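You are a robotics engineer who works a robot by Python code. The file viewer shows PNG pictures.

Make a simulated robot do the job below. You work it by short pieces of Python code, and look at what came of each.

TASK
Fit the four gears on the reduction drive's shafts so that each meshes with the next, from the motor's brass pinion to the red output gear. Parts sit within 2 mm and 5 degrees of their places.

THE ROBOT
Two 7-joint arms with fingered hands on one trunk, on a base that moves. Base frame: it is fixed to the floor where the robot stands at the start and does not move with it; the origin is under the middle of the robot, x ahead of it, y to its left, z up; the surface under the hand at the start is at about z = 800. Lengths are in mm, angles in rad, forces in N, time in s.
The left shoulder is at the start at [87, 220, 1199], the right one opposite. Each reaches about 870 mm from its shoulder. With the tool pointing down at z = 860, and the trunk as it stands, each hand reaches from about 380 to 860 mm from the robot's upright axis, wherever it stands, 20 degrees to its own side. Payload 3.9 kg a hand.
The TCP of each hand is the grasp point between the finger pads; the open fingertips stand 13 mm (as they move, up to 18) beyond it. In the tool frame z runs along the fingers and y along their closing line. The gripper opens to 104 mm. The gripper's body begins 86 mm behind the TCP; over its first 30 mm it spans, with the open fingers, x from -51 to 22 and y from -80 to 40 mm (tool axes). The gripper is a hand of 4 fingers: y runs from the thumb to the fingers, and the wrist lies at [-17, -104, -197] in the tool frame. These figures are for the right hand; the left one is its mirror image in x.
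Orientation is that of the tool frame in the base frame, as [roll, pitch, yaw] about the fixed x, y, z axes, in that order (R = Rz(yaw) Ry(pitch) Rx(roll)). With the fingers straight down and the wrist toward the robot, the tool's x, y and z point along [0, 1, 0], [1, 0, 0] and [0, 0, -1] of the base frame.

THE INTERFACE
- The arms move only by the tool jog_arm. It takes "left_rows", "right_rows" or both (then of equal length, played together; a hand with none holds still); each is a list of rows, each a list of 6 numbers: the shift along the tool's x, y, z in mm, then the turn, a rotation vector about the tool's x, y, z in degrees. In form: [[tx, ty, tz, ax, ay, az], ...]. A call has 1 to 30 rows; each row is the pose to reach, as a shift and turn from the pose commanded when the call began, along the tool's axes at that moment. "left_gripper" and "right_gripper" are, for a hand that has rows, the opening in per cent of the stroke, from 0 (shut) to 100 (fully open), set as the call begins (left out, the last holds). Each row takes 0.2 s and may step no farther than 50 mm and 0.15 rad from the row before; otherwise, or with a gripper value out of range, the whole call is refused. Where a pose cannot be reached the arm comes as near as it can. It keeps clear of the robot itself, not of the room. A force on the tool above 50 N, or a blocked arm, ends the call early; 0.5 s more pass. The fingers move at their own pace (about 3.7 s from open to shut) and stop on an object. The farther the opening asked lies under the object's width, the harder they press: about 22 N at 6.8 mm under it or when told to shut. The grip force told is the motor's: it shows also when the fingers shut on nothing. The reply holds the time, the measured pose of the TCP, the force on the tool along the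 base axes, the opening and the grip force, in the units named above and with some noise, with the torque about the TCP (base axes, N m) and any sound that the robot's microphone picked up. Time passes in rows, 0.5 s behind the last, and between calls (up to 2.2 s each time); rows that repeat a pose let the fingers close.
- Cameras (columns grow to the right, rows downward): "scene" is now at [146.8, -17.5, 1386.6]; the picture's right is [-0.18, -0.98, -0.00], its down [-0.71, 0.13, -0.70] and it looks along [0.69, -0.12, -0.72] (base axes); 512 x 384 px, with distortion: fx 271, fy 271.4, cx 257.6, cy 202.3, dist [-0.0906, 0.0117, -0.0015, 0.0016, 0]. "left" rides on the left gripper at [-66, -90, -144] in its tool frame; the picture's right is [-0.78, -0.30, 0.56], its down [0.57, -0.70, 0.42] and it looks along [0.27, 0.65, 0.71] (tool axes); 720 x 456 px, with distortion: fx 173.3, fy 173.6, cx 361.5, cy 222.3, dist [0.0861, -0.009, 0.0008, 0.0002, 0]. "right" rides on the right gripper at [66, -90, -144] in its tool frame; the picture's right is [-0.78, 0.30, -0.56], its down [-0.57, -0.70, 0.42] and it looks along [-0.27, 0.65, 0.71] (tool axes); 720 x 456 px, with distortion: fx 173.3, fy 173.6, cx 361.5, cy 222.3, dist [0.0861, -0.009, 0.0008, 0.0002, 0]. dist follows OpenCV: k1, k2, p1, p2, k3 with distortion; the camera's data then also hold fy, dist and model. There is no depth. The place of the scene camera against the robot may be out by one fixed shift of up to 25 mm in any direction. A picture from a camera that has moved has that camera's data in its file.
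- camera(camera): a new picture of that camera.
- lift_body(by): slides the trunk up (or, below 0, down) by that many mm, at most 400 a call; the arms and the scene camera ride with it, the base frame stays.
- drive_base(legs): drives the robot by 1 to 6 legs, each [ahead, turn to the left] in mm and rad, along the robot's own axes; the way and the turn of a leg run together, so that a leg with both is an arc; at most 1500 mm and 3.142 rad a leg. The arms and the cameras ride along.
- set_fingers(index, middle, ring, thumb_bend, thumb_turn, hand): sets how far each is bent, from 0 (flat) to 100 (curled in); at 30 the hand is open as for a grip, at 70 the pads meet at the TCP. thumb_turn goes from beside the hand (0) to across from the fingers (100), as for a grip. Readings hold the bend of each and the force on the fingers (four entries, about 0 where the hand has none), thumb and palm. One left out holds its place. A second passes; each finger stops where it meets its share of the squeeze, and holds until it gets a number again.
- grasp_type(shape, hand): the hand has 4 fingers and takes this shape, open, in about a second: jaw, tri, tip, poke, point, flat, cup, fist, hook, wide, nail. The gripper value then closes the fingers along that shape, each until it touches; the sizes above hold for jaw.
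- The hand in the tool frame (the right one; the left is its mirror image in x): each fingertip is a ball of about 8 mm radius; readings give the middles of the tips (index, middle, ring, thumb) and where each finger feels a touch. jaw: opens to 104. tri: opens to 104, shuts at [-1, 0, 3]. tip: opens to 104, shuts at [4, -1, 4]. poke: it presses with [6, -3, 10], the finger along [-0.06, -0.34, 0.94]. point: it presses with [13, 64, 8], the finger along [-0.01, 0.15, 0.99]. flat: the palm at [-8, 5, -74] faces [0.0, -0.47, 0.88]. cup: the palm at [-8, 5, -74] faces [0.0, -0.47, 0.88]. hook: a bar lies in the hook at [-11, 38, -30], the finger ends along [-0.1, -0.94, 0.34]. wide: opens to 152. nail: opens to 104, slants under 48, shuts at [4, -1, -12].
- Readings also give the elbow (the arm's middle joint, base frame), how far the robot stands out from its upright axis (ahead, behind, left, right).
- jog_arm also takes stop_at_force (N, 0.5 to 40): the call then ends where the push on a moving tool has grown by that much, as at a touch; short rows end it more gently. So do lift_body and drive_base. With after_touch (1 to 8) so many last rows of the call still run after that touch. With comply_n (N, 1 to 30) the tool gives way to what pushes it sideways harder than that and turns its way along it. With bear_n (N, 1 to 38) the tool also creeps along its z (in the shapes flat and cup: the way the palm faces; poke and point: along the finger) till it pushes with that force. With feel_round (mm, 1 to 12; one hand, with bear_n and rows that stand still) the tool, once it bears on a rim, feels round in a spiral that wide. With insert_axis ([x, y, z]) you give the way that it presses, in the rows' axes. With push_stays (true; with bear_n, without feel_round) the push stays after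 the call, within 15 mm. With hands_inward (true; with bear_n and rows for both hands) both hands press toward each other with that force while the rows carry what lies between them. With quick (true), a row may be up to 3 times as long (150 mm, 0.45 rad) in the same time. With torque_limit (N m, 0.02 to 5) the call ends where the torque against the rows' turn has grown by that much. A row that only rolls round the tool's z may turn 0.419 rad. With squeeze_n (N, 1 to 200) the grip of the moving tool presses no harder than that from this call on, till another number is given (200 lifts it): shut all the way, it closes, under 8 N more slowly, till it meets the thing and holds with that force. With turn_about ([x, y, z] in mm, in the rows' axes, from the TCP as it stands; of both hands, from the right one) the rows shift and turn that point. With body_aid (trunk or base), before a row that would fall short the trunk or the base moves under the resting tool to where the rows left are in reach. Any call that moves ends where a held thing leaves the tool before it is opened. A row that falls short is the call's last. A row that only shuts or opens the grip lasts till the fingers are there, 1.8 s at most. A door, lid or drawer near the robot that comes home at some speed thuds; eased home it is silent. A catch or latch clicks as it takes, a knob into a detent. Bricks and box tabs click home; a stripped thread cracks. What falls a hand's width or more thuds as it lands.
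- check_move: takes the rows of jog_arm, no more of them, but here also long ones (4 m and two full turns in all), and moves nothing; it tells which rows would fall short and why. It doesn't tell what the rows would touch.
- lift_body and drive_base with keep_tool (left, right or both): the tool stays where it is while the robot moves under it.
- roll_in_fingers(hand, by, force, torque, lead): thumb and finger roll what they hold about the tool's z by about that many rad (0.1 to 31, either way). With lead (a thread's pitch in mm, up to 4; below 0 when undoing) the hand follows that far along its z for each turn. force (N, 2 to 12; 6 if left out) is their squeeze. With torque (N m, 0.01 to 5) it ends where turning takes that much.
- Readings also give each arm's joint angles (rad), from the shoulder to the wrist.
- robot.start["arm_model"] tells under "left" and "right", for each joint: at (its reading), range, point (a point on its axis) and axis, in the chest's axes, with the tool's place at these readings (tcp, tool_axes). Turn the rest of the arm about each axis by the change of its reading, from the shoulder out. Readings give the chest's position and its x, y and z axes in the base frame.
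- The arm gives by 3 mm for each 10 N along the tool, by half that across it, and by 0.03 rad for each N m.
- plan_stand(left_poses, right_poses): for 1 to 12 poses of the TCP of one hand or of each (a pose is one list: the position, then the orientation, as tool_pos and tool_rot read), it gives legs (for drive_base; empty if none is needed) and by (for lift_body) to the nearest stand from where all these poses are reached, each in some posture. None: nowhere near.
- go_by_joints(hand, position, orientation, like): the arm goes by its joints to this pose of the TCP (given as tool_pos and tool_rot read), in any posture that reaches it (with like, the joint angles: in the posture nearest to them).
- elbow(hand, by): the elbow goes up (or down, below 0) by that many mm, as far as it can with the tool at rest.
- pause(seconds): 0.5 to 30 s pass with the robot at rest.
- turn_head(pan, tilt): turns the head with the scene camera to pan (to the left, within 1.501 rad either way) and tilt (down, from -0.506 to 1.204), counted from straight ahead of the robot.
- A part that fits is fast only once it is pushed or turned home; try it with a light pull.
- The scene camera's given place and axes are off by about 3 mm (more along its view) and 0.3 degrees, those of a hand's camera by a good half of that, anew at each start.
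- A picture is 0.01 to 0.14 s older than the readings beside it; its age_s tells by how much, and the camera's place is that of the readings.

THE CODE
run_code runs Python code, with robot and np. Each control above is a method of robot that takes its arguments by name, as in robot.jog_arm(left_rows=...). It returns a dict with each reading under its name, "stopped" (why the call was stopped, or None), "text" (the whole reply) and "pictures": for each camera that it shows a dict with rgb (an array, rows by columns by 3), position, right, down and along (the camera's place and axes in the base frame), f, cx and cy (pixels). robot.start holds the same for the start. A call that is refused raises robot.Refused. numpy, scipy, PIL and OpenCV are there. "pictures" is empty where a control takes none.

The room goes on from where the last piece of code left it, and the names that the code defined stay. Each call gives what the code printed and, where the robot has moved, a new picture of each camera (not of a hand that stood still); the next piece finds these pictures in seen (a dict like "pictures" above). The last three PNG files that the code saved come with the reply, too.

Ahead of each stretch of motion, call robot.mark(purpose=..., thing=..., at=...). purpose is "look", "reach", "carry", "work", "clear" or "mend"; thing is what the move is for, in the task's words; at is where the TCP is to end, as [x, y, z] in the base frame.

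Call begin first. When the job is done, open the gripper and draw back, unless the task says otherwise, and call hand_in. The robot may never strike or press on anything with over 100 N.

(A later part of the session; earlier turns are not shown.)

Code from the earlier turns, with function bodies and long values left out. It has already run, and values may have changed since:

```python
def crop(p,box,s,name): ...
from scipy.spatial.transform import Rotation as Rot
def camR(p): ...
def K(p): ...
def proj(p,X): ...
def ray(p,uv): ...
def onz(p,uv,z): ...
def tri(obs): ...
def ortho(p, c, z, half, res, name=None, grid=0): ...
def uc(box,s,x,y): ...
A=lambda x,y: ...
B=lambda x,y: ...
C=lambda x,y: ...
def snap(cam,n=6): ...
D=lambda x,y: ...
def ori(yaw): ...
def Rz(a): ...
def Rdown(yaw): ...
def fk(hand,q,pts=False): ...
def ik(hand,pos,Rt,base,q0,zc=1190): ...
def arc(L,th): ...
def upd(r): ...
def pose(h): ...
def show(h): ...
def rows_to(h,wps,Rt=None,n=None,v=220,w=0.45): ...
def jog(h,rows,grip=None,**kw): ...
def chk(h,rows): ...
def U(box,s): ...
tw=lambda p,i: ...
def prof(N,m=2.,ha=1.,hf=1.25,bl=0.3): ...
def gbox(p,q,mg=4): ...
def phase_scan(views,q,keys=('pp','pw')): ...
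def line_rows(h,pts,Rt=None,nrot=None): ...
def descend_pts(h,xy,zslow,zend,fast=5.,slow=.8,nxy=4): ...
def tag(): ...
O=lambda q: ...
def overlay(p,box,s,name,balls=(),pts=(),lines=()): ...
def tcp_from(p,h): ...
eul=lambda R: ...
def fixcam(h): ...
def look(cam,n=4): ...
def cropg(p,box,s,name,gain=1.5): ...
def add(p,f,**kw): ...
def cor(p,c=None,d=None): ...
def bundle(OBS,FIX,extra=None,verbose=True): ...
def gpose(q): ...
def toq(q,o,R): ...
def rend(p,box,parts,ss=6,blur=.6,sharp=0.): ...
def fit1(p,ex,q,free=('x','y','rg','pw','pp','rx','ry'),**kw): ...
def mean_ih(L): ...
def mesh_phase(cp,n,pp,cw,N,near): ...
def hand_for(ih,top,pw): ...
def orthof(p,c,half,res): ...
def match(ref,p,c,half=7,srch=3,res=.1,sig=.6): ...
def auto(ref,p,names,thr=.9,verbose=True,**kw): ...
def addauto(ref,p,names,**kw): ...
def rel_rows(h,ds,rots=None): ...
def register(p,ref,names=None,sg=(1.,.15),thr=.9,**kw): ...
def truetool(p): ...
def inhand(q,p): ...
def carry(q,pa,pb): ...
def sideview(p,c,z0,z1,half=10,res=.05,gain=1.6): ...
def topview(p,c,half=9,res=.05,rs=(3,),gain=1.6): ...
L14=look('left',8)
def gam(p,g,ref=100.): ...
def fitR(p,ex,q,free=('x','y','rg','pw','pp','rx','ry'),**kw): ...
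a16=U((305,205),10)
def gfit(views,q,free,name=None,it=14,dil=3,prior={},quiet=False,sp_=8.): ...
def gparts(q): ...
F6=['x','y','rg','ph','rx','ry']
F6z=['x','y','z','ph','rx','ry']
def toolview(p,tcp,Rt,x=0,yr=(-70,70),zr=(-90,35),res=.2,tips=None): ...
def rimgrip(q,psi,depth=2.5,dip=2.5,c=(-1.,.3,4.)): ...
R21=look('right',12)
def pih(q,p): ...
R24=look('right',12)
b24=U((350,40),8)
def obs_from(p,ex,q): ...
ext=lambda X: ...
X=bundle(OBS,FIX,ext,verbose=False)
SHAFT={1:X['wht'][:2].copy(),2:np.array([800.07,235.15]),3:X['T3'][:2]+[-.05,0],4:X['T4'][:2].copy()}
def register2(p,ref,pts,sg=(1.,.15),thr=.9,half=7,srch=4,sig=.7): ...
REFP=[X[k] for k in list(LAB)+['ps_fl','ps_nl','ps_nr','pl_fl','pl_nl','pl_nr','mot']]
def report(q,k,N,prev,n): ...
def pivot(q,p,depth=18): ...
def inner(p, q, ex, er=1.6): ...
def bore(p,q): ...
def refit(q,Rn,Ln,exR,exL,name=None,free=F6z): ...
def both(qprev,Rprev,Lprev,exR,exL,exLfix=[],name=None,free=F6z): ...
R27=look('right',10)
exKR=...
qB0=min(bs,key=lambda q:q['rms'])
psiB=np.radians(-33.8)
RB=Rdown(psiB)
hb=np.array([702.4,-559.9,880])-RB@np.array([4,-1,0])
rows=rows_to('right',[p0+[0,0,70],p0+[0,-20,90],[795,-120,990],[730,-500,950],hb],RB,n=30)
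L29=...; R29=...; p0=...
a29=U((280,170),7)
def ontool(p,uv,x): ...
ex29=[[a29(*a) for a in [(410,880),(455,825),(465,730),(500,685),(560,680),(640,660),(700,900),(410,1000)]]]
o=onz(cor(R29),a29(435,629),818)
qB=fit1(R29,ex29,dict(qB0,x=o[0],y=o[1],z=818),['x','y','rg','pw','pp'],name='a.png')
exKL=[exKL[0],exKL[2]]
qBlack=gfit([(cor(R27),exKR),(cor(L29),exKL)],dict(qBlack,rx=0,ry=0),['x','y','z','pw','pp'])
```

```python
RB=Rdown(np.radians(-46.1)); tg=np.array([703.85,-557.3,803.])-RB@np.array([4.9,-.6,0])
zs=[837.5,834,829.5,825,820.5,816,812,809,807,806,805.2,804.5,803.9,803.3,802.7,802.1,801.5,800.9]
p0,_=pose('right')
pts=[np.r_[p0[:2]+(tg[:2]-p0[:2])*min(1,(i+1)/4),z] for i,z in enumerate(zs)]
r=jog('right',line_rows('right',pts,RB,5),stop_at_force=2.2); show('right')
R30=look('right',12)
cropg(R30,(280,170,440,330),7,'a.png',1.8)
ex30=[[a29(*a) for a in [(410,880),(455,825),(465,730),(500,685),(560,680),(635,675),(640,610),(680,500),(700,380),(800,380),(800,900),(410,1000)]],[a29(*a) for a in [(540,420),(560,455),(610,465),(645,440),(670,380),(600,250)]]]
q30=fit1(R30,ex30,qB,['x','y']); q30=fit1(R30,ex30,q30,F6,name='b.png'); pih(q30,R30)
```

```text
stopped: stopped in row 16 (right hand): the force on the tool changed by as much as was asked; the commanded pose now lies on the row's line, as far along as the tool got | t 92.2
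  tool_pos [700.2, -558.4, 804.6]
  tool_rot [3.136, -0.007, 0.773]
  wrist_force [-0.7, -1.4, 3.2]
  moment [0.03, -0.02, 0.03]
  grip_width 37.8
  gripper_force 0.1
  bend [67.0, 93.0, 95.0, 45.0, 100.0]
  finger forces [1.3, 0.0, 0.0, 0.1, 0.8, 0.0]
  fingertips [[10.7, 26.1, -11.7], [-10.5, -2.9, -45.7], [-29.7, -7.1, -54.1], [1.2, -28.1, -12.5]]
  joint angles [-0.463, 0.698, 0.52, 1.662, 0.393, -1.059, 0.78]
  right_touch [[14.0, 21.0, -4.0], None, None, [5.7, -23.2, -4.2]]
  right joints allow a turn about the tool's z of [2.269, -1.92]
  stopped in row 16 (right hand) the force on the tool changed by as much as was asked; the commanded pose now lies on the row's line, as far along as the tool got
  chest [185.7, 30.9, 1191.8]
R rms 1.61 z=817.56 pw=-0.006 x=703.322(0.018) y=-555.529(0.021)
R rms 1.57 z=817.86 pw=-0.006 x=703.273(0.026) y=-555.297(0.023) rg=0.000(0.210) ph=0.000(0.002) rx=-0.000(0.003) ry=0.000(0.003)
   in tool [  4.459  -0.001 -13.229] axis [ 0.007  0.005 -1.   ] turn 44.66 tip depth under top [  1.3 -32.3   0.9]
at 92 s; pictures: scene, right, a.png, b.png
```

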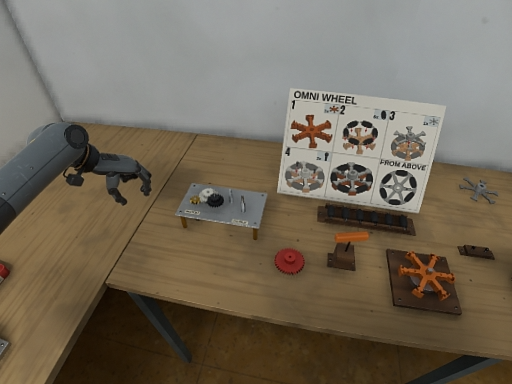

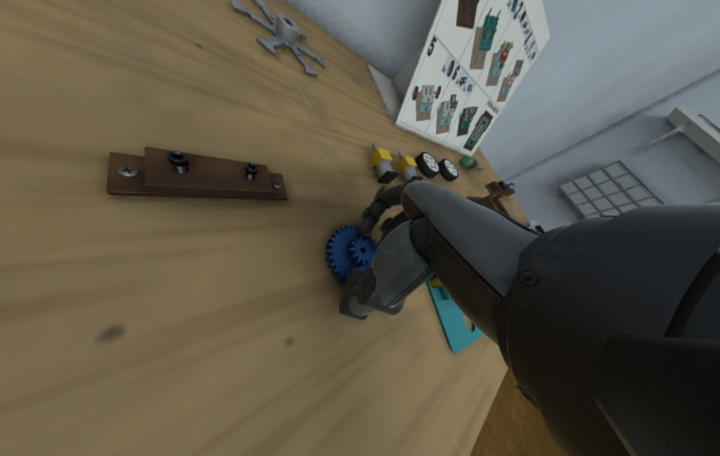

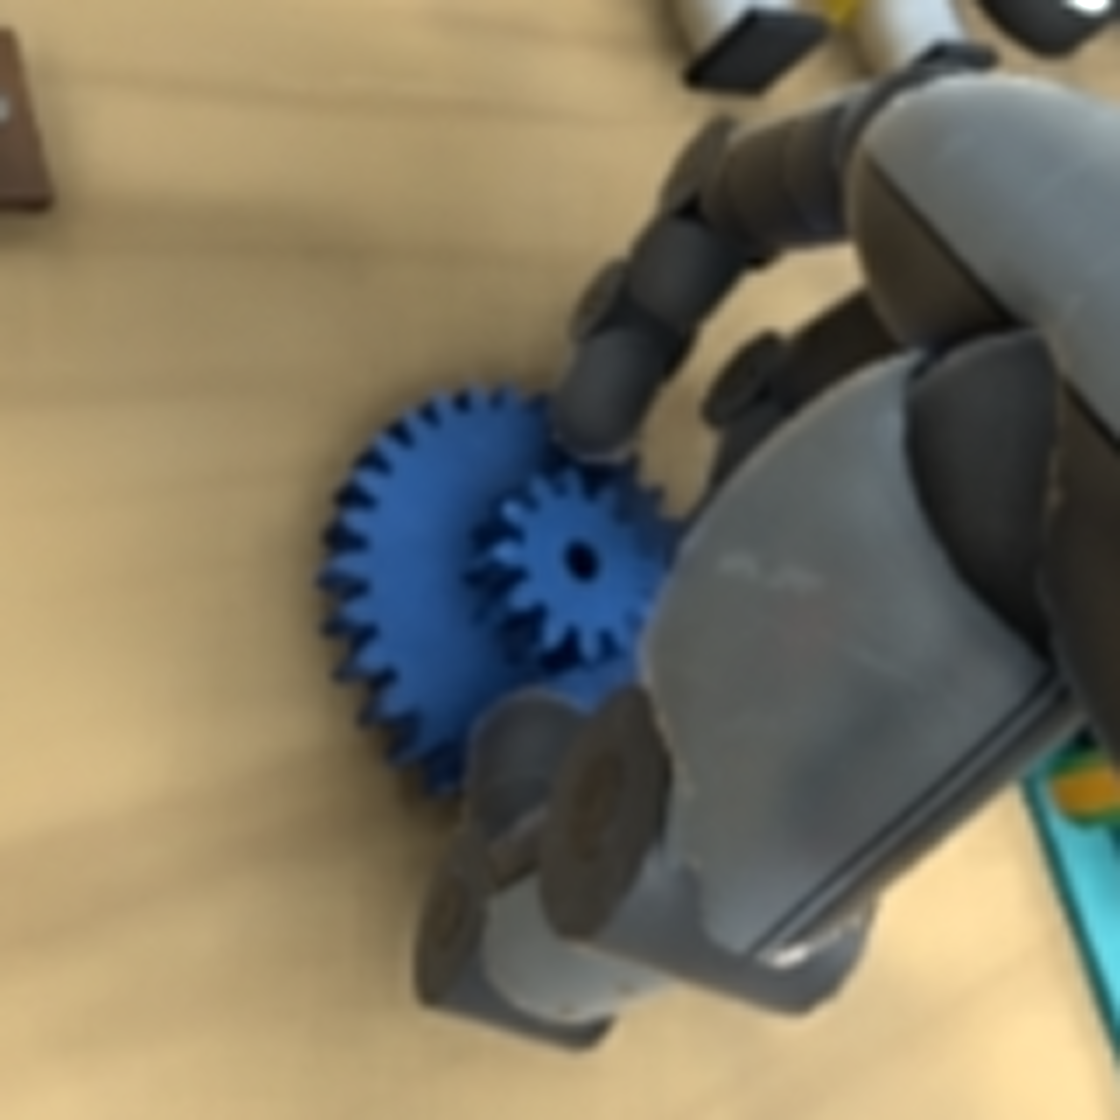

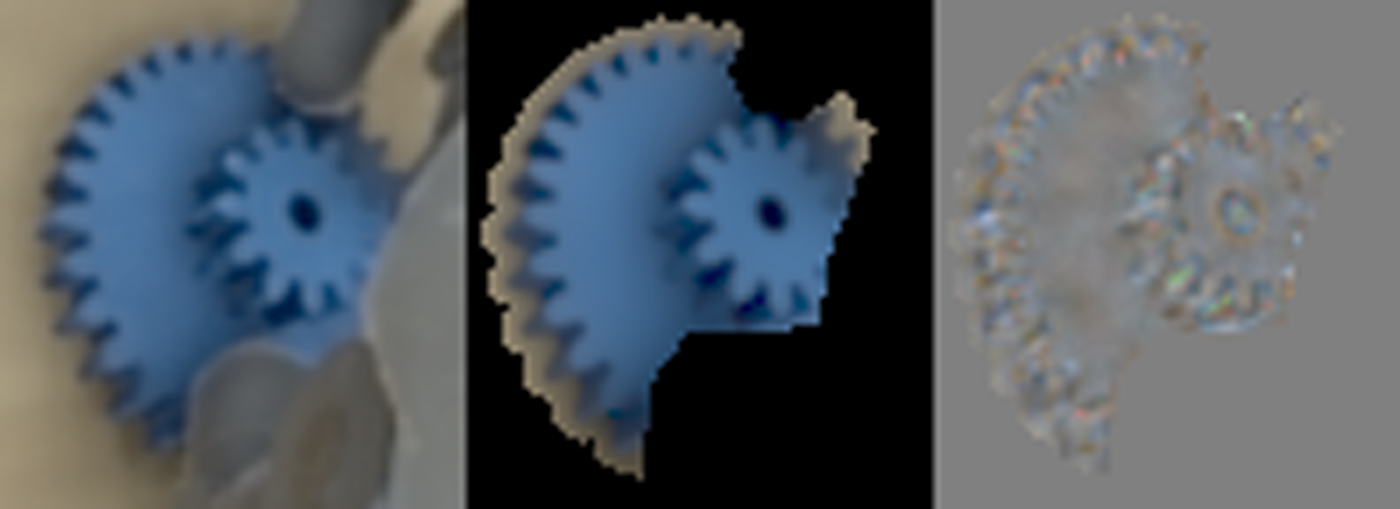

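```python
import inspect
show('right')
print(q30)
print(ex30)
```

```text
stopped: stopped in row 16 (right hand): the force on the tool changed by as much as was asked; the commanded pose now lies on the row's line, as far along as the tool got | t 92.2
  tool_pos [700.2, -558.4, 804.6]
  tool_rot [3.136, -0.007, 0.773]
  wrist_force [-0.7, -1.4, 3.2]
  moment [0.03, -0.02, 0.03]
  grip_width 37.8
  gripper_force 0.1
  bend [67.0, 93.0, 95.0, 45.0, 100.0]
  finger forces [1.3, 0.0, 0.0, 0.1, 0.8, 0.0]
  fingertips [[10.7, 26.1, -11.7], [-10.5, -2.9, -45.7], [-29.7, -7.1, -54.1], [1.2, -28.1, -12.5]]
  joint angles [-0.463, 0.698, 0.52, 1.662, 0.393, -1.059, 0.78]
  right_touch [[14.0, 21.0, -4.0], None, None, [5.7, -23.2, -4.2]]
  right joints allow a turn about the tool's z of [2.269, -1.92]
  stopped in row 16 (right hand) the force on the tool changed by as much as was asked; the commanded pose now lies on the row's line, as far along as the tool got
  chest [185.7, 30.9, 1191.8]
{'x': np.float64(703.2730930861335), 'y': np.float64(-555.2971743928001), 'z': np.float64(817.8596563785177), 'N': 30, 'n': 12, 'pw': np.float64(-0.006414496255464513), 'pp': np.float64(0.19956068337021968), 'hp': 10.0, 'hw': 8.0, 'bl': 0.04, 'ha': 0.964, 'hf': 1.19, 'rb': 3.0, 'm': 2.0, 'dir': array([ 0.12 , -0.628, -0.769]), 'rg': 0.0, 'rms': 1.5716667725682083, 'ph': 0.0, 'rx': np.float64(-0.0003270873431268611), 'ry': np.float64(7.873579976386998e-05)}
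[[array([338.143, 295.286]), array([344.571, 287.429]), array([346.   , 273.857]), array([351.   , 267.429]), array([359.571, 266.714]), array([370.286, 266.   ]), array([371.   , 256.714]), array([376.714, 241.   ]), array([379.571, 223.857]), array([393.857, 223.857]), array([393.857, 298.143]), array([338.143, 312.429])], [array([356.714, 229.571]), array([359.571, 234.571]), array([366.714, 236.   ]), array([371.714, 232.429]), array([375.286, 223.857]), array([365.286, 205.286])]]
at 92 s; pictures: none, as the robot has not moved
```

```python
r=jog('right',[[0,0,0,0,0,0]]*6,grip=0,squeeze_n=6,bear_n=2)
show('right')
R31=look('right',10)
cropg(R31,(290,170,430,310),6,'r31.png',1.3)
```

```text
stopped: None | t 94.7
  tool_pos [701.3, -559.0, 803.3]
  tool_rot [3.136, -0.007, 0.773]
  wrist_force [0.1, -0.1, 2.6]
  moment [0.0, -0.04, 0.0]
  grip_width 21.6
  gripper_force 5.9
  bend [72.0, 99.0, 100.0, 50.0, 100.0]
  finger forces [7.8, 0.0, 0.0, 0.1, 7.7, 0.0]
  fingertips [[9.3, 17.2, -11.9], [-10.7, -3.3, -55.1], [-30.3, -5.0, -61.9], [1.1, -20.7, -13.8]]
  joint angles [-0.463, 0.696, 0.518, 1.662, 0.391, -1.058, 0.78]
  left_mean force [0.14, 0.06, 0.23]
  right_mean force [-0.14, -0.13, 1.76]
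  right_touch [[8.4, 13.2, -8.6], None, None, [3.3, -15.2, -12.0]]
  right joints allow a turn about the tool's z of [2.269, -1.92]
  chest [185.7, 30.9, 1191.8]
at 95 s; pictures: scene, right, r31.png
```

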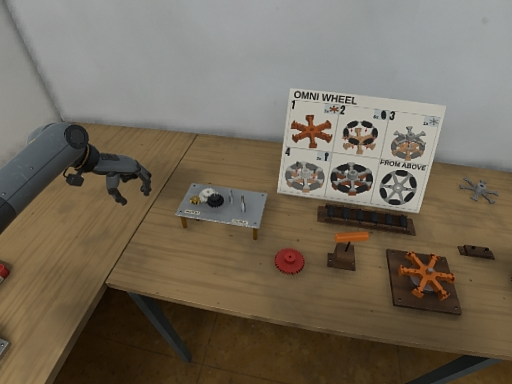

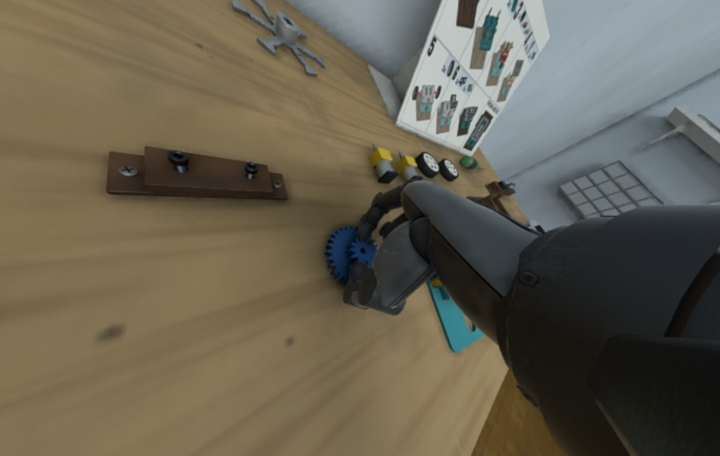

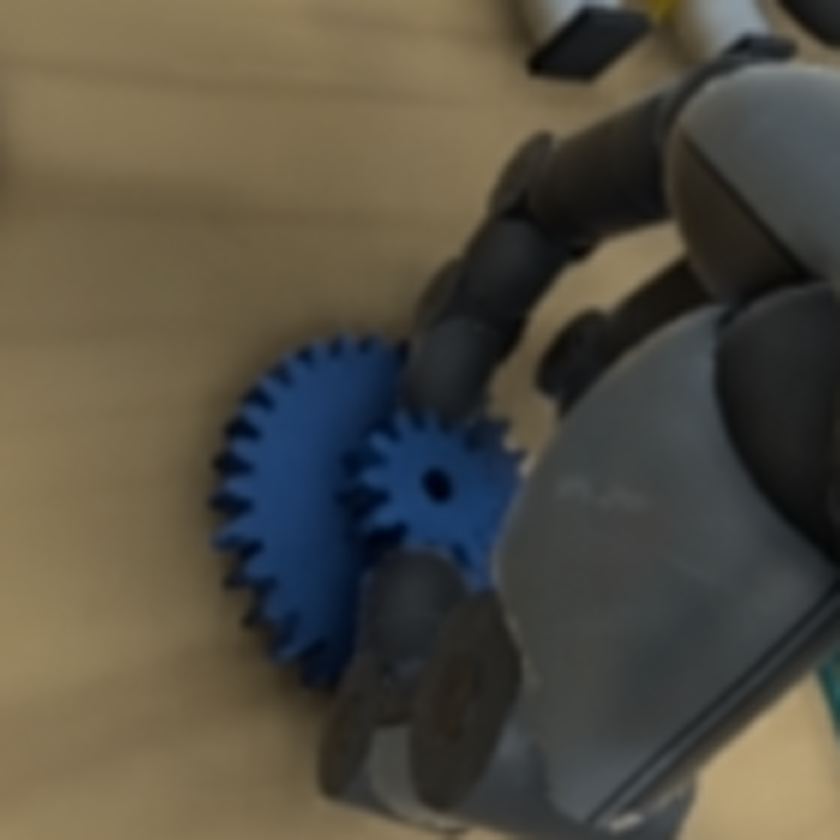

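```python
a31=U((290,170),6)
ex31=[[a31(*p) for p in [(300,780),(330,690),(355,660),(360,580),(395,545),(440,545),(475,585),(492,575),(495,540),(525,470),(560,400),(700,400),(700,800)]],
      [a31(*p) for p in [(395,330),(398,385),(420,412),(470,422),(495,395),(520,300),(430,250)]]]
q31=fit1(R31,ex31,q30,F6,name='f31.png')
pih(q31,R31)
print(O(q31),q31['rx'],q31['ry'],q31['pw'],q31['pp'])
```

```text
R rms 1.78 z=817.07 pw=-0.007 x=703.778(0.031) y=-555.025(0.037) rg=0.000(0.260) ph=0.000(0.002) rx=0.009(0.004) ry=-0.000(0.003)
   in tool [  4.646  -1.038 -13.747] axis [ 0.001  0.012 -1.   ] turn 44.68 tip depth under top [  1.6 -41.3   0.2]
[ 703.778 -555.025  817.074] 0.009044348143935867 -0.00025128014225029595 -0.006893178583994825 0.19908200104168935
at 95 s; pictures: f31.png
```

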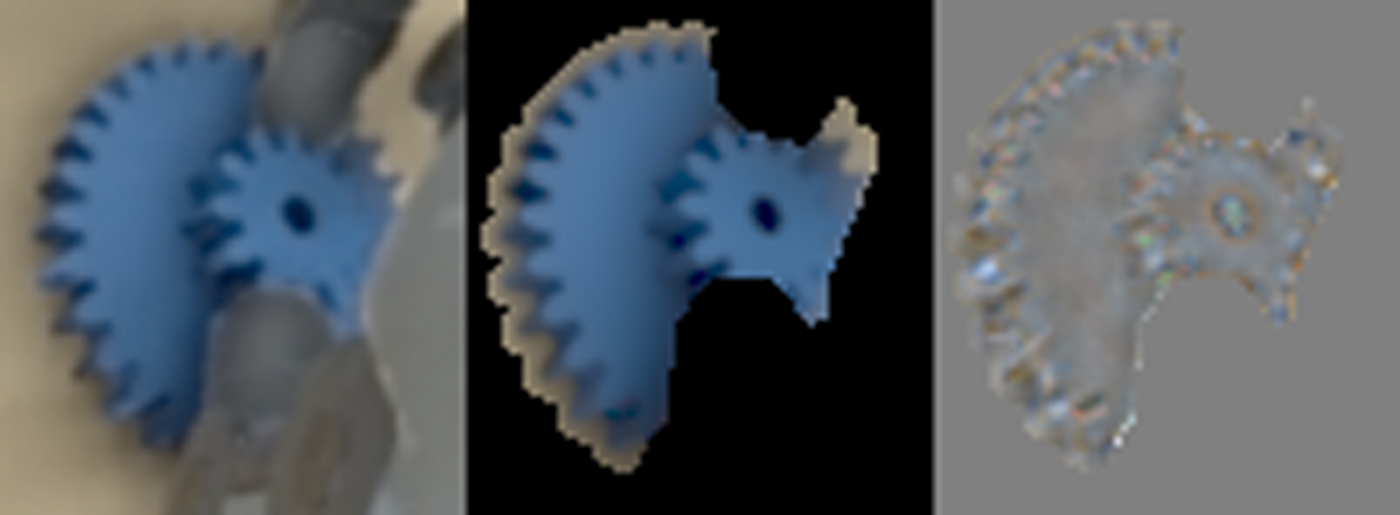

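```python
robot.mark(purpose='carry',thing='blue gear',at=[820,193,890])
r=jog('right',rel_rows('right',[[0,0,z] for z in (2,6,12,19,25)]))
show('right')
R32=look('right',10)
q32=fit1(R32,ex31,carry(q31,R31,R32),F6,name='f32.png')
pih(q32,R32)
print(O(q32),q32['rx'],q32['ry'],q32['pw'],q32['pp'])
```

```text
stopped: None | t 96.2
  tool_pos [700.3, -560.9, 826.5]
  tool_rot [3.138, -0.007, 0.773]
  wrist_force [0.7, 0.0, -0.1]
  moment [0.0, 0.02, 0.0]
  grip_width 21.4
  gripper_force 5.8
  bend [72.0, 100.0, 100.0, 50.0, 100.0]
  finger forces [6.9, 0.1, 0.0, 0.0, 6.6, 0.0]
  fingertips [[9.3, 17.2, -11.9], [-10.8, -2.0, -56.9], [-29.9, -4.0, -64.5], [0.3, -18.8, -13.8]]
  joint angles [-0.478, 0.717, 0.555, 1.712, 0.422, -1.114, 0.773]
  right_touch [[6.9, 12.4, -9.1], None, None, [2.4, -15.0, -13.0]]
  right joints allow a turn about the tool's z of [2.269, -2.094]
  chest [186.1, 30.6, 1191.8]
R rms 1.74 z=840.03 pw=0.003 x=702.931(0.025) y=-557.060(0.030) rg=0.000(0.217) ph=0.000(0.001) rx=-0.002(0.002) ry=0.015(0.002)
   in tool [  4.66   -0.863 -13.505] axis [ 0.02   0.013 -1.   ] turn 44.11 tip depth under top [  1.3 -43.1   0. ]
[ 702.931 -557.06   840.034] -0.0022123406485407633 0.01532587066499237 0.003190286020371496 0.20916546564605568
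at 96 s; pictures: scene, right, f32.png
```

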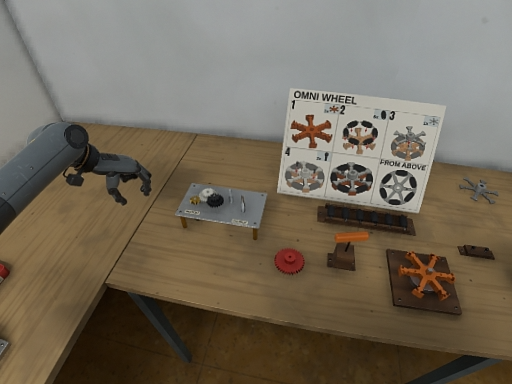

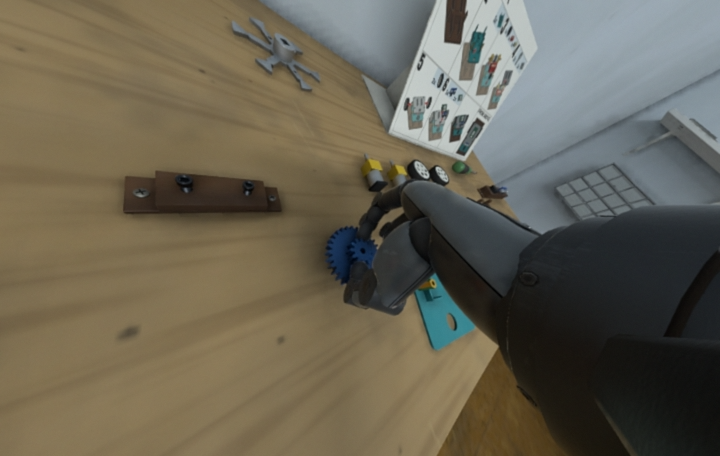

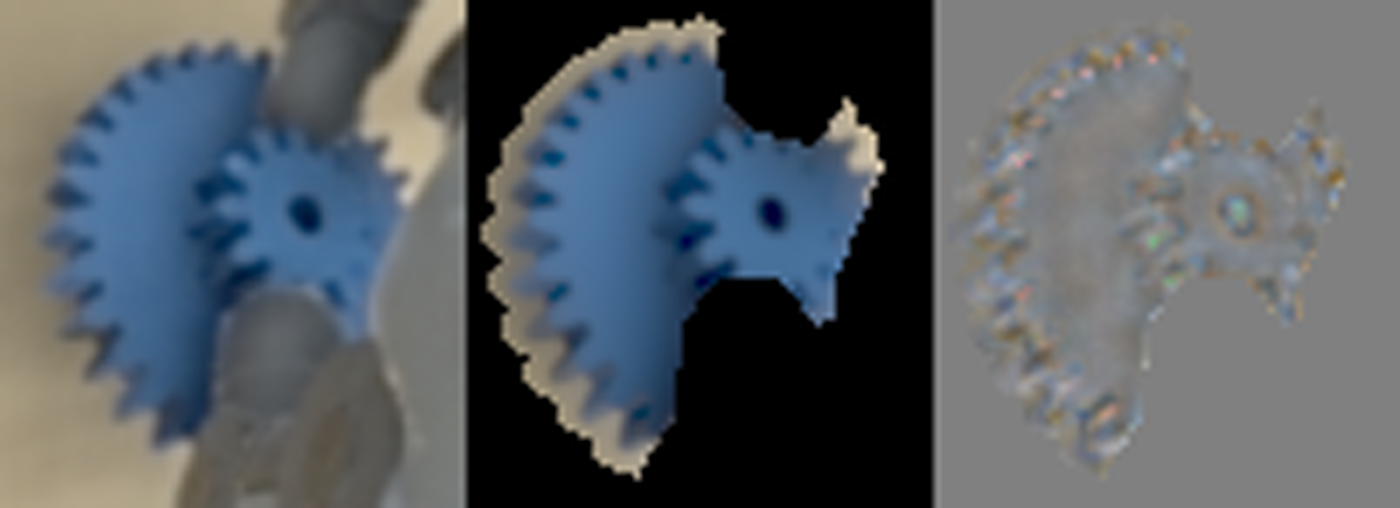

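```python
R33=look('right',20)
q33=fit1(R33,ex31,q32,F6)
pih(q33,R33)
for p,q in ((R31,q31),(R32,q32),(R33,q33)):
    o,R=gpose(q)
    print(proj(cor(p),o).round(2),proj(cor(p),o-18*R[:,2]).round(2))
r=robot.camera(camera='right'); print(r['text'][:300])
print(F6,F6z)
for n in ('R24','R26','R27'):
    p=globals()[n]; print(n,p['rd'][0],Rot.from_matrix(p['rd'][1]).as_euler('xyz'),truetool(p)[0]-p['rd'][0])
```

```text
R rms 1.66 z=839.98 pw=0.004 x=702.922(0.026) y=-557.100(0.030) rg=0.000(0.228) ph=0.000(0.001) rx=-0.001(0.002) ry=0.014(0.002)
   in tool [  4.625  -0.841 -13.454] axis [ 0.017  0.013 -1.   ] turn 44.05 tip depth under top [  1.2 -43.2  -0. ]
[362.53 250.38] [352.8  255.87]
[362.43 250.3 ] [352.98 255.97]
[362.43 250.32] [352.96 255.97]
taken
['x', 'y', 'rg', 'ph', 'rx', 'ry'] ['x', 'y', 'z', 'ph', 'rx', 'ry']
R24 [805.3 235.5 911.8] [3.117 0.074 1.311] [-0.112  0.486 -0.257]
R26 [801.4 235.1 891.2] [3.105 0.055 1.316] [-0.574 -0.208  0.086]
R27 [800.2 235.  891.8] [3.105 0.055 1.318] [ 0.051  0.048 -0.1  ]
at 96 s; pictures: none, as the robot has not moved
```

```python
ih=inhand(q33,R33)
pwT=mesh_phase(SHAFT[2],12,qBlack['pp'],SHAFT[3],30,q33['pw']+np.radians(15+45.7))
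pT,RT=hand_for(ih,[*SHAFT[3],907.7+18+8],pwT)
print(pwT,pT,Rot.from_matrix(RT).as_euler('xyz'),np.degrees(Rot.from_matrix(RT).as_euler('xyz')[2])-90)
rows=rows_to('right',[[708,-525,885],[770,-330,975],[800,60,985],[pT[0],pT[1]-5,965],pT],RT,n=30)
print(chk('right',rows))
print(np.round(rows_to.path))
```

```text
1.1008418776401319 [821.981 193.981 920.18 ] [ 3.129 -0.017  1.87 ] 17.131013440995943
every row is in reach
right fingertips at the last pose, as now bent (base frame): [[837.0, 209.0, 932.0], [825.0, 183.0, 976.0], [829.0, 165.0, 983.0], [805.0, 189.0, 932.0]]
every row is in reach
right fingertips at the last pose, as now bent (base frame): [[837.0, 209.0, 932.0], [825.0, 183.0, 976.0], [829.0, 165.0, 983.0], [805.0, 189.0, 932.0]]
[[ 701. -560.  828.]
 [ 701. -556.  834.]
 [ 703. -550.  844.]
 [ 705. -541.  857.]
 [ 708. -528.  871.]
 [ 713. -510.  886.]
 [ 720. -487.  900.]
 [ 729. -460.  914.]
 [ 738. -431.  929.]
 [ 748. -398.  942.]
 [ 756. -361.  953.]
 [ 763. -322.  962.]
 [ 770. -280.  969.]
 [ 775. -237.  974.]
 [ 780. -194.  977.]
 [ 784. -150.  980.]
 [ 787. -106.  981.]
 [ 791.  -64.  981.]
 [ 794.  -23.  982.]
 [ 798.   16.  981.]
 [ 802.   53.  981.]
 [ 806.   87.  979.]
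 [ 810.  118.  976.]
 [ 814.  145.  971.]
 [ 818.  167.  965.]
 [ 821.  184.  954.]
 [ 822.  191.  941.]
 [ 822.  193.  929.]
 [ 822.  194.  922.]
 [ 822.  194.  920.]]
at 96 s; pictures: scene
```

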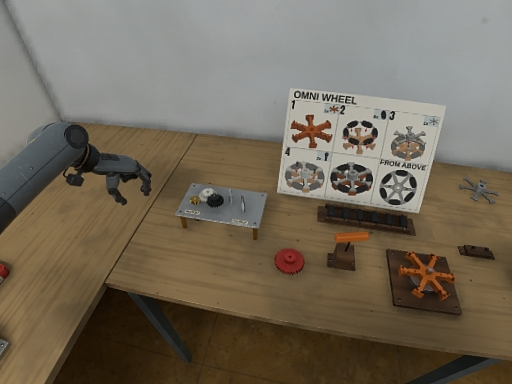

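```python
p0,R0=pose('right')
rv=Rot.from_matrix(R0.T@RT).as_rotvec()
robot.mark(purpose='carry',thing='blue gear',at=[float(pT[0]),float(pT[1]),890.])
r=jog('right',rows_to('right',[[703,-548,850],[712,-505,882]],R0@Rot.from_rotvec(.1*rv).as_matrix(),n=6))
show('right')
R34=look('right',20)
q34=fit1(R34,ex31,carry(q33,R33,R34),F6)
pih(q34,R34)
o,R=gpose(q34); print(proj(cor(R34),o).round(2),proj(cor(R34),o-18*R[:,2]).round(2))
```

```text
stopped: None | t 97.8
  tool_pos [712.4, -502.6, 882.3]
  tool_rot [3.14, -0.003, 0.877]
  wrist_force [0.0, -1.0, -0.2]
  moment [0.01, 0.01, 0.0]
  grip_width 21.4
  gripper_force 5.9
  bend [72.0, 100.0, 100.0, 50.0, 100.0]
  finger forces [6.7, 0.1, 0.0, 0.1, 6.5, 0.0]
  fingertips [[9.3, 17.2, -11.9], [-10.8, -2.0, -56.9], [-29.9, -4.0, -64.5], [0.3, -18.8, -13.8]]
  joint angles [-0.497, 0.744, 0.574, 1.925, 0.469, -1.267, 0.766]
  right_touch [[6.9, 12.2, -8.6], None, None, [1.6, -15.0, -13.0]]
  right joints allow a turn about the tool's z of [1.222, -3.665]
  chest [186.0, 30.5, 1191.8]
R rms 1.73 z=895.89 pw=0.108 x=714.629(0.026) y=-498.425(0.027) rg=0.000(0.152) ph=0.000(0.001) rx=-0.005(0.002) ry=0.017(0.002)
   in tool [  4.676  -0.935 -13.575] axis [ 0.018  0.012 -1.   ] turn 44.06 tip depth under top [  1.4 -43.    0.1]
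[362.43 250.33] [352.96 255.97]
at 98 s; pictures: scene, right
```

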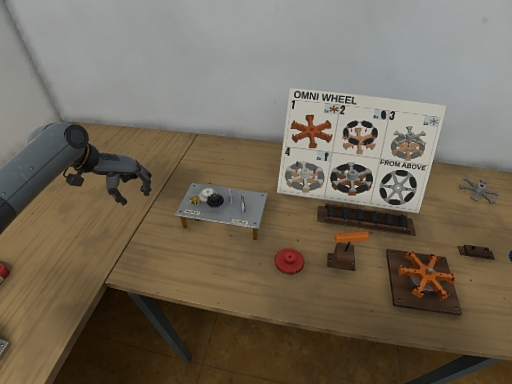

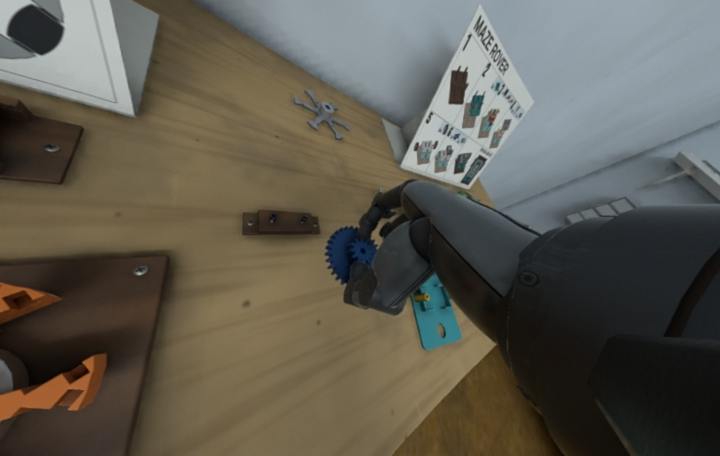

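```python
ih=inhand(q34,R34)
pT,RT=hand_for(ih,[*SHAFT[3],907.7+18+7],pwT)
rows=rows_to('right',[[765,-340,975],[800,60,985],[pT[0],pT[1]-5,965],pT],RT,n=28)
print(np.round(rows_to.path)[[5,10,14,18,22,24,26]], np.linalg.norm(np.diff(rows_to.path,axis=0),axis=1).max())
r=jog('right',rows)
show('right')
R35=look('right',12); L35=look('left',10)
cropg(R35,(280,170,440,320),6,'r35.png',1.3)
cropg(L35,(350,40,470,180),8,'l35.png',1.3)
```

```text
[[ 735. -433.  921.]
 [ 768. -274.  970.]
 [ 785. -108.  981.]
 [ 801.   50.  981.]
 [ 818.  167.  965.]
 [ 822.  191.  940.]
 [ 822.  194.  921.]] 42.39868221927644
stopped: None | t 103.7
  tool_pos [817.9, 194.3, 920.1]
  tool_rot [3.13, -0.022, 1.869]
  wrist_force [-0.7, 0.1, -0.6]
  moment [-0.01, 0.01, 0.03]
  grip_width 21.3
  gripper_force 5.8
  bend [72.0, 100.0, 100.0, 50.0, 100.0]
  finger forces [6.6, 0.0, 0.0, 0.0, 6.7, 0.0]
  fingertips [[9.3, 17.2, -11.9], [-10.8, -2.0, -56.9], [-29.7, -3.8, -64.7], [0.8, -19.8, -13.0]]
  joint angles [0.803, 0.478, -0.822, 1.644, 0.375, -1.422, 1.031]
  right_touch [[6.9, 12.5, -9.6], None, None, [2.3, -14.9, -13.3]]
  right joints allow a turn about the tool's z of [1.745, -2.094]
  chest [186.8, 30.4, 1191.3]
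at 104 s; pictures: scene, right, r35.png, l35.png
```

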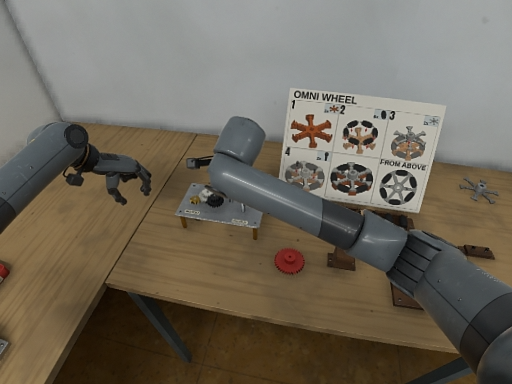

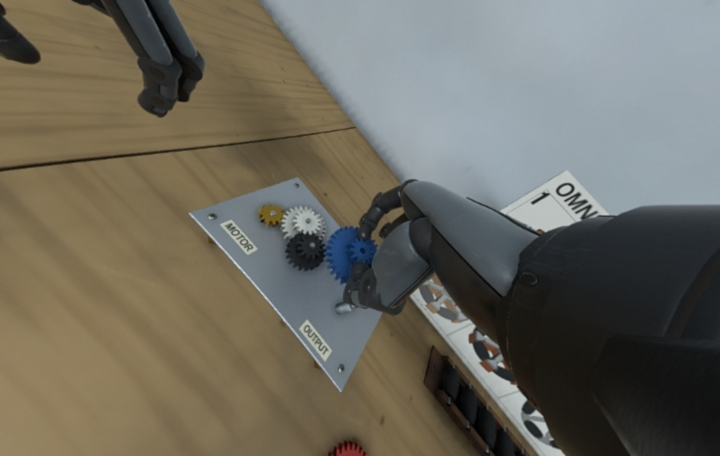

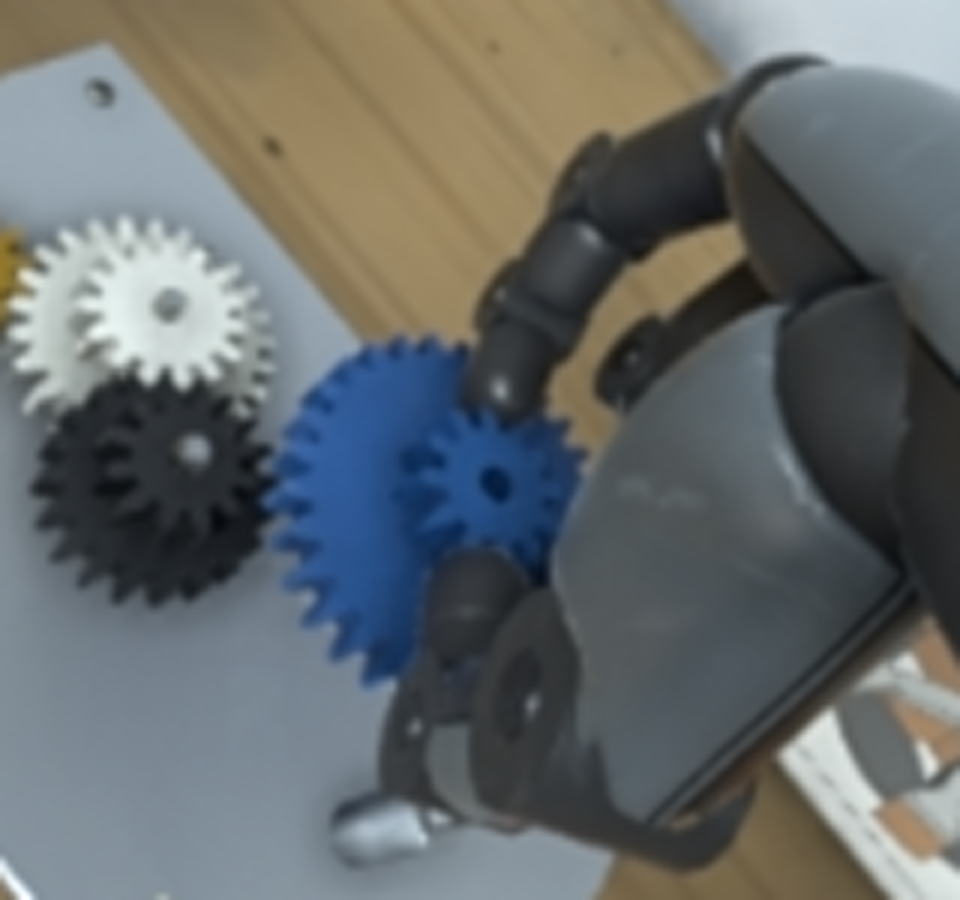

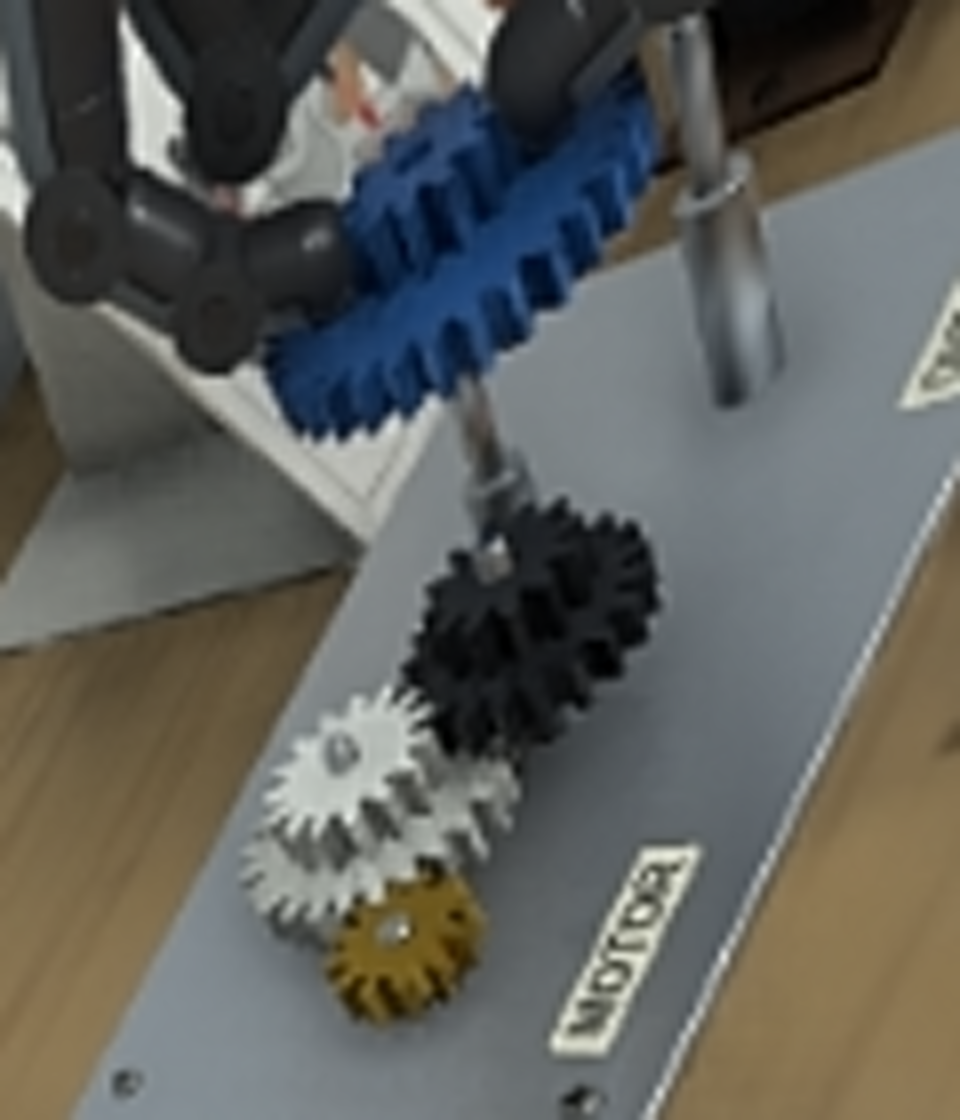

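```python
register2(R35,R27,REFP,srch=6,sg=(2.,.2),thr=.9); d1=R35['d'].copy()
register2(R35,R24,REFP,srch=6,sg=(2.,.2),thr=.9); d2=R35['d'].copy()
register2(L35,L14,REFP+[X['T4'],X['T4']-[0,0,22.5]],thr=.93)
exL35=[[b24(*p) for p in [(200,180),(345,195),(360,260),(350,310),(270,345),(200,380)]],
       [b24(*p) for p in [(480,0),(485,100),(520,155),(560,150),(590,100),(650,55),(720,0)]],
       [b24(*p) for p in [(450,385),(490,370),(520,470),(470,480)]]]
q=carry(q34,R34,R35); print('carried',O(q),q['rx'],q['ry'],q['pw'])
q35=refit(q,R35,L35,ex31,exL35,'f35.png')
report(q35,3,30,qBlack,12)
for nm,P in (('T1',[*SHAFT[1],887.6]),('T2',[*SHAFT[2],897.6]),('S3',[*SHAFT[3],885.5]),('S3b',[*SHAFT[3],900]),('T4',[*SHAFT[4],917.7]),('B4',[*SHAFT[4],862.4])):
    print(nm,((proj(cor(R35),np.array(P))-[280,170]+.5)*6).round(),((proj(cor(L35),np.array(P))-[350,40]+.5)*8).round())
```

```text
reg R 8 pts [ 1.619  1.2    0.322 -0.228  0.298 -0.098] median px 0.05
reg R 11 pts [ 1.097  0.729 -0.048 -0.068  0.145 -0.086] median px 0.10
reg L 10 pts [ 0.338 -0.084 -0.353  0.104  0.025 -0.039] median px 0.06
carried [815.616 197.351 933.876] 0.007091738336784221 0.0026427845375641343 1.100629838898227
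RL rms 2.29 z=934.99 pw=1.088 x=814.796(0.051) y=197.788(0.043) z=934.990(0.060) ph=0.000(0.003) rx=0.003(0.005) ry=-0.004(0.004)
   in tool [  5.362  -1.577 -14.679] axis [ 0.024  0.007 -1.   ] turn 44.79 tip depth under top [  2.6 -41.8   1.9]
bore (array([814.892, 197.851, 934.964]), [array([ 0.093, -0.144]), array([0.129, 0.014])])
bottom [814.874 197.834 916.99 ] to shaft [4.844 0.046] over tip 9.39 over seat 31.49 turn deg 0.74
T1 [175. 299.] [337. 743.]
T2 [193. 450.] [492. 544.]
S3 [373. 551.] [491. 473.]
S3b [409. 529.] [464. 394.]
T4 [516. 794.] [683.  25.]
B4 [356. 831.] [750. 382.]
at 104 s; pictures: f35.png
```

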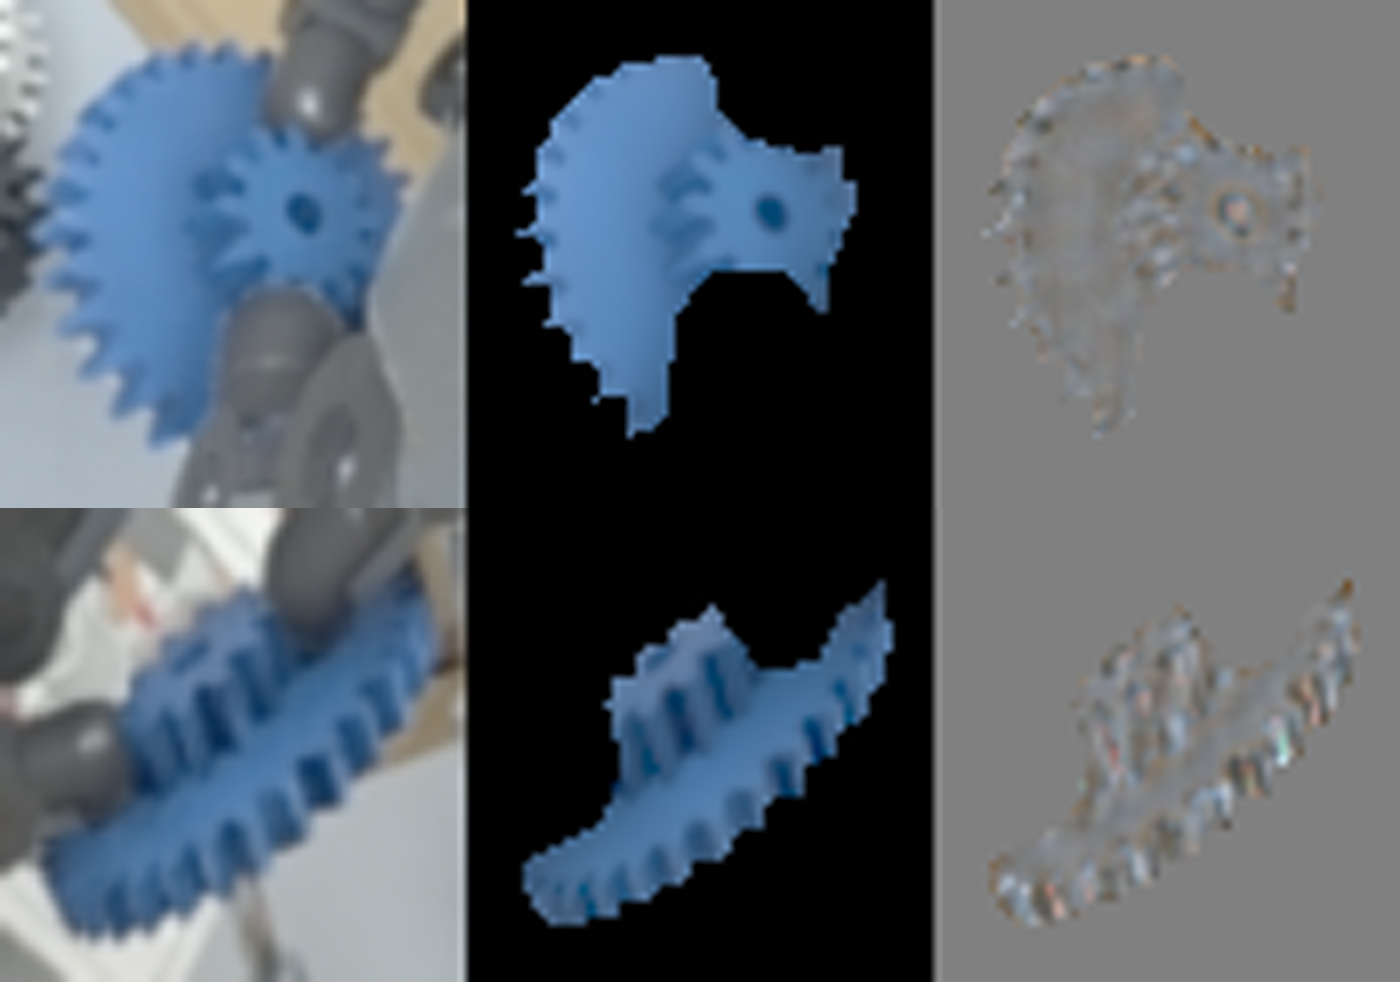

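```python
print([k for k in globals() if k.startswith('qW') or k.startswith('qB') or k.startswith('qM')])
print({k:(round(float(v),3) if np.ndim(v)==0 else v) for k,v in qBlack.items()})
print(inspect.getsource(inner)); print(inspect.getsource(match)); print(np.round(REFP,1))
a35=U((280,170),6)
exKb=[[a35(*p) for p in [(0,200),(290,200),(290,425),(235,425),(215,395),(140,395),(90,380),(40,430),(0,430)]],[a35(*p) for p in [(262,400),(262,600),(400,600),(400,400)]]]
exKl=[[b24(*p) for p in [(330,660),(415,680),(445,750),(520,755),(560,800),(330,900)]],[b24(*p) for p in [(460,440),(540,440),(540,505),(470,535)]]]
for d in (d1,d2):
    R35['d']=d
    qq=gfit([(cor(R35),exKb)],qBlack,['x','y','pw','pp'],name='k35.png')
qq=gfit([(cor(L35),exKl)],qBlack,['x','y','pw','pp'],name='kl35.png')
qq=gfit([(cor(R35),exKb),(cor(L35),exKl)],qBlack,['x','y','z','pw','pp'])
```

```text
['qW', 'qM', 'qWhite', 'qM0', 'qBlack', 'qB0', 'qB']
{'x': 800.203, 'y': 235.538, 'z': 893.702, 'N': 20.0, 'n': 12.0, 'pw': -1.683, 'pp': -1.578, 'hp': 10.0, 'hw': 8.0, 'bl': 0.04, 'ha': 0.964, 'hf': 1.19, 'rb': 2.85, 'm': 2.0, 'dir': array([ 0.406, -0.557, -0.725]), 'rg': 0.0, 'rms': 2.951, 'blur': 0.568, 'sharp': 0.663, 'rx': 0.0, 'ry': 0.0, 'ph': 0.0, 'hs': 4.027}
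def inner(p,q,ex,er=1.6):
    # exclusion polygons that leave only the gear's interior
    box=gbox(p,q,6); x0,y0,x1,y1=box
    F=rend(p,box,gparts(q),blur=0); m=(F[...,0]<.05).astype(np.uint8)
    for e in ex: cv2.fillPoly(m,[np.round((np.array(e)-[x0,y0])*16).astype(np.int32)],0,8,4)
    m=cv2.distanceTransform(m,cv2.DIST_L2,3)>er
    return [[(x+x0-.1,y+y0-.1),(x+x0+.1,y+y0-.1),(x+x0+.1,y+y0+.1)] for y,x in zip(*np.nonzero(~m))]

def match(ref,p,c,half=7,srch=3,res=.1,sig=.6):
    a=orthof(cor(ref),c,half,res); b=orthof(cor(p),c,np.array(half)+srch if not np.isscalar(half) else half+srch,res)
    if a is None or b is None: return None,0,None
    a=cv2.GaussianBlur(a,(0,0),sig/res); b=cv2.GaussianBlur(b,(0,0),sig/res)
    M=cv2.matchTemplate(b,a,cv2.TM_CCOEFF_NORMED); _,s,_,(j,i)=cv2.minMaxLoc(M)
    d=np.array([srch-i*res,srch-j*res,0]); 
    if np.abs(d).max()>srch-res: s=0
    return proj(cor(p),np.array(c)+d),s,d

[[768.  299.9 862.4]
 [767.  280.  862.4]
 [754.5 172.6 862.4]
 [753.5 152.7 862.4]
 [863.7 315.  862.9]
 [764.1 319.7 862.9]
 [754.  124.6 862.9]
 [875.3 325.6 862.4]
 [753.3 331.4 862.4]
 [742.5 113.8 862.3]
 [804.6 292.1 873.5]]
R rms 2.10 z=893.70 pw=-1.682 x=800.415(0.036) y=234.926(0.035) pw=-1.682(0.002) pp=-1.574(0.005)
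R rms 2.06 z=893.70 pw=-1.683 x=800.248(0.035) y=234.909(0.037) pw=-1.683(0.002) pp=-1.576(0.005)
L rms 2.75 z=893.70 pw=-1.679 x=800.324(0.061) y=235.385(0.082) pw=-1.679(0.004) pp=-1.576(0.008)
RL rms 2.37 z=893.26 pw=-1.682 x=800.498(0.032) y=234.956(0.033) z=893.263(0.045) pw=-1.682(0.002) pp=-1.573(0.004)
at 104 s; pictures: k35.png, kl35.png
```

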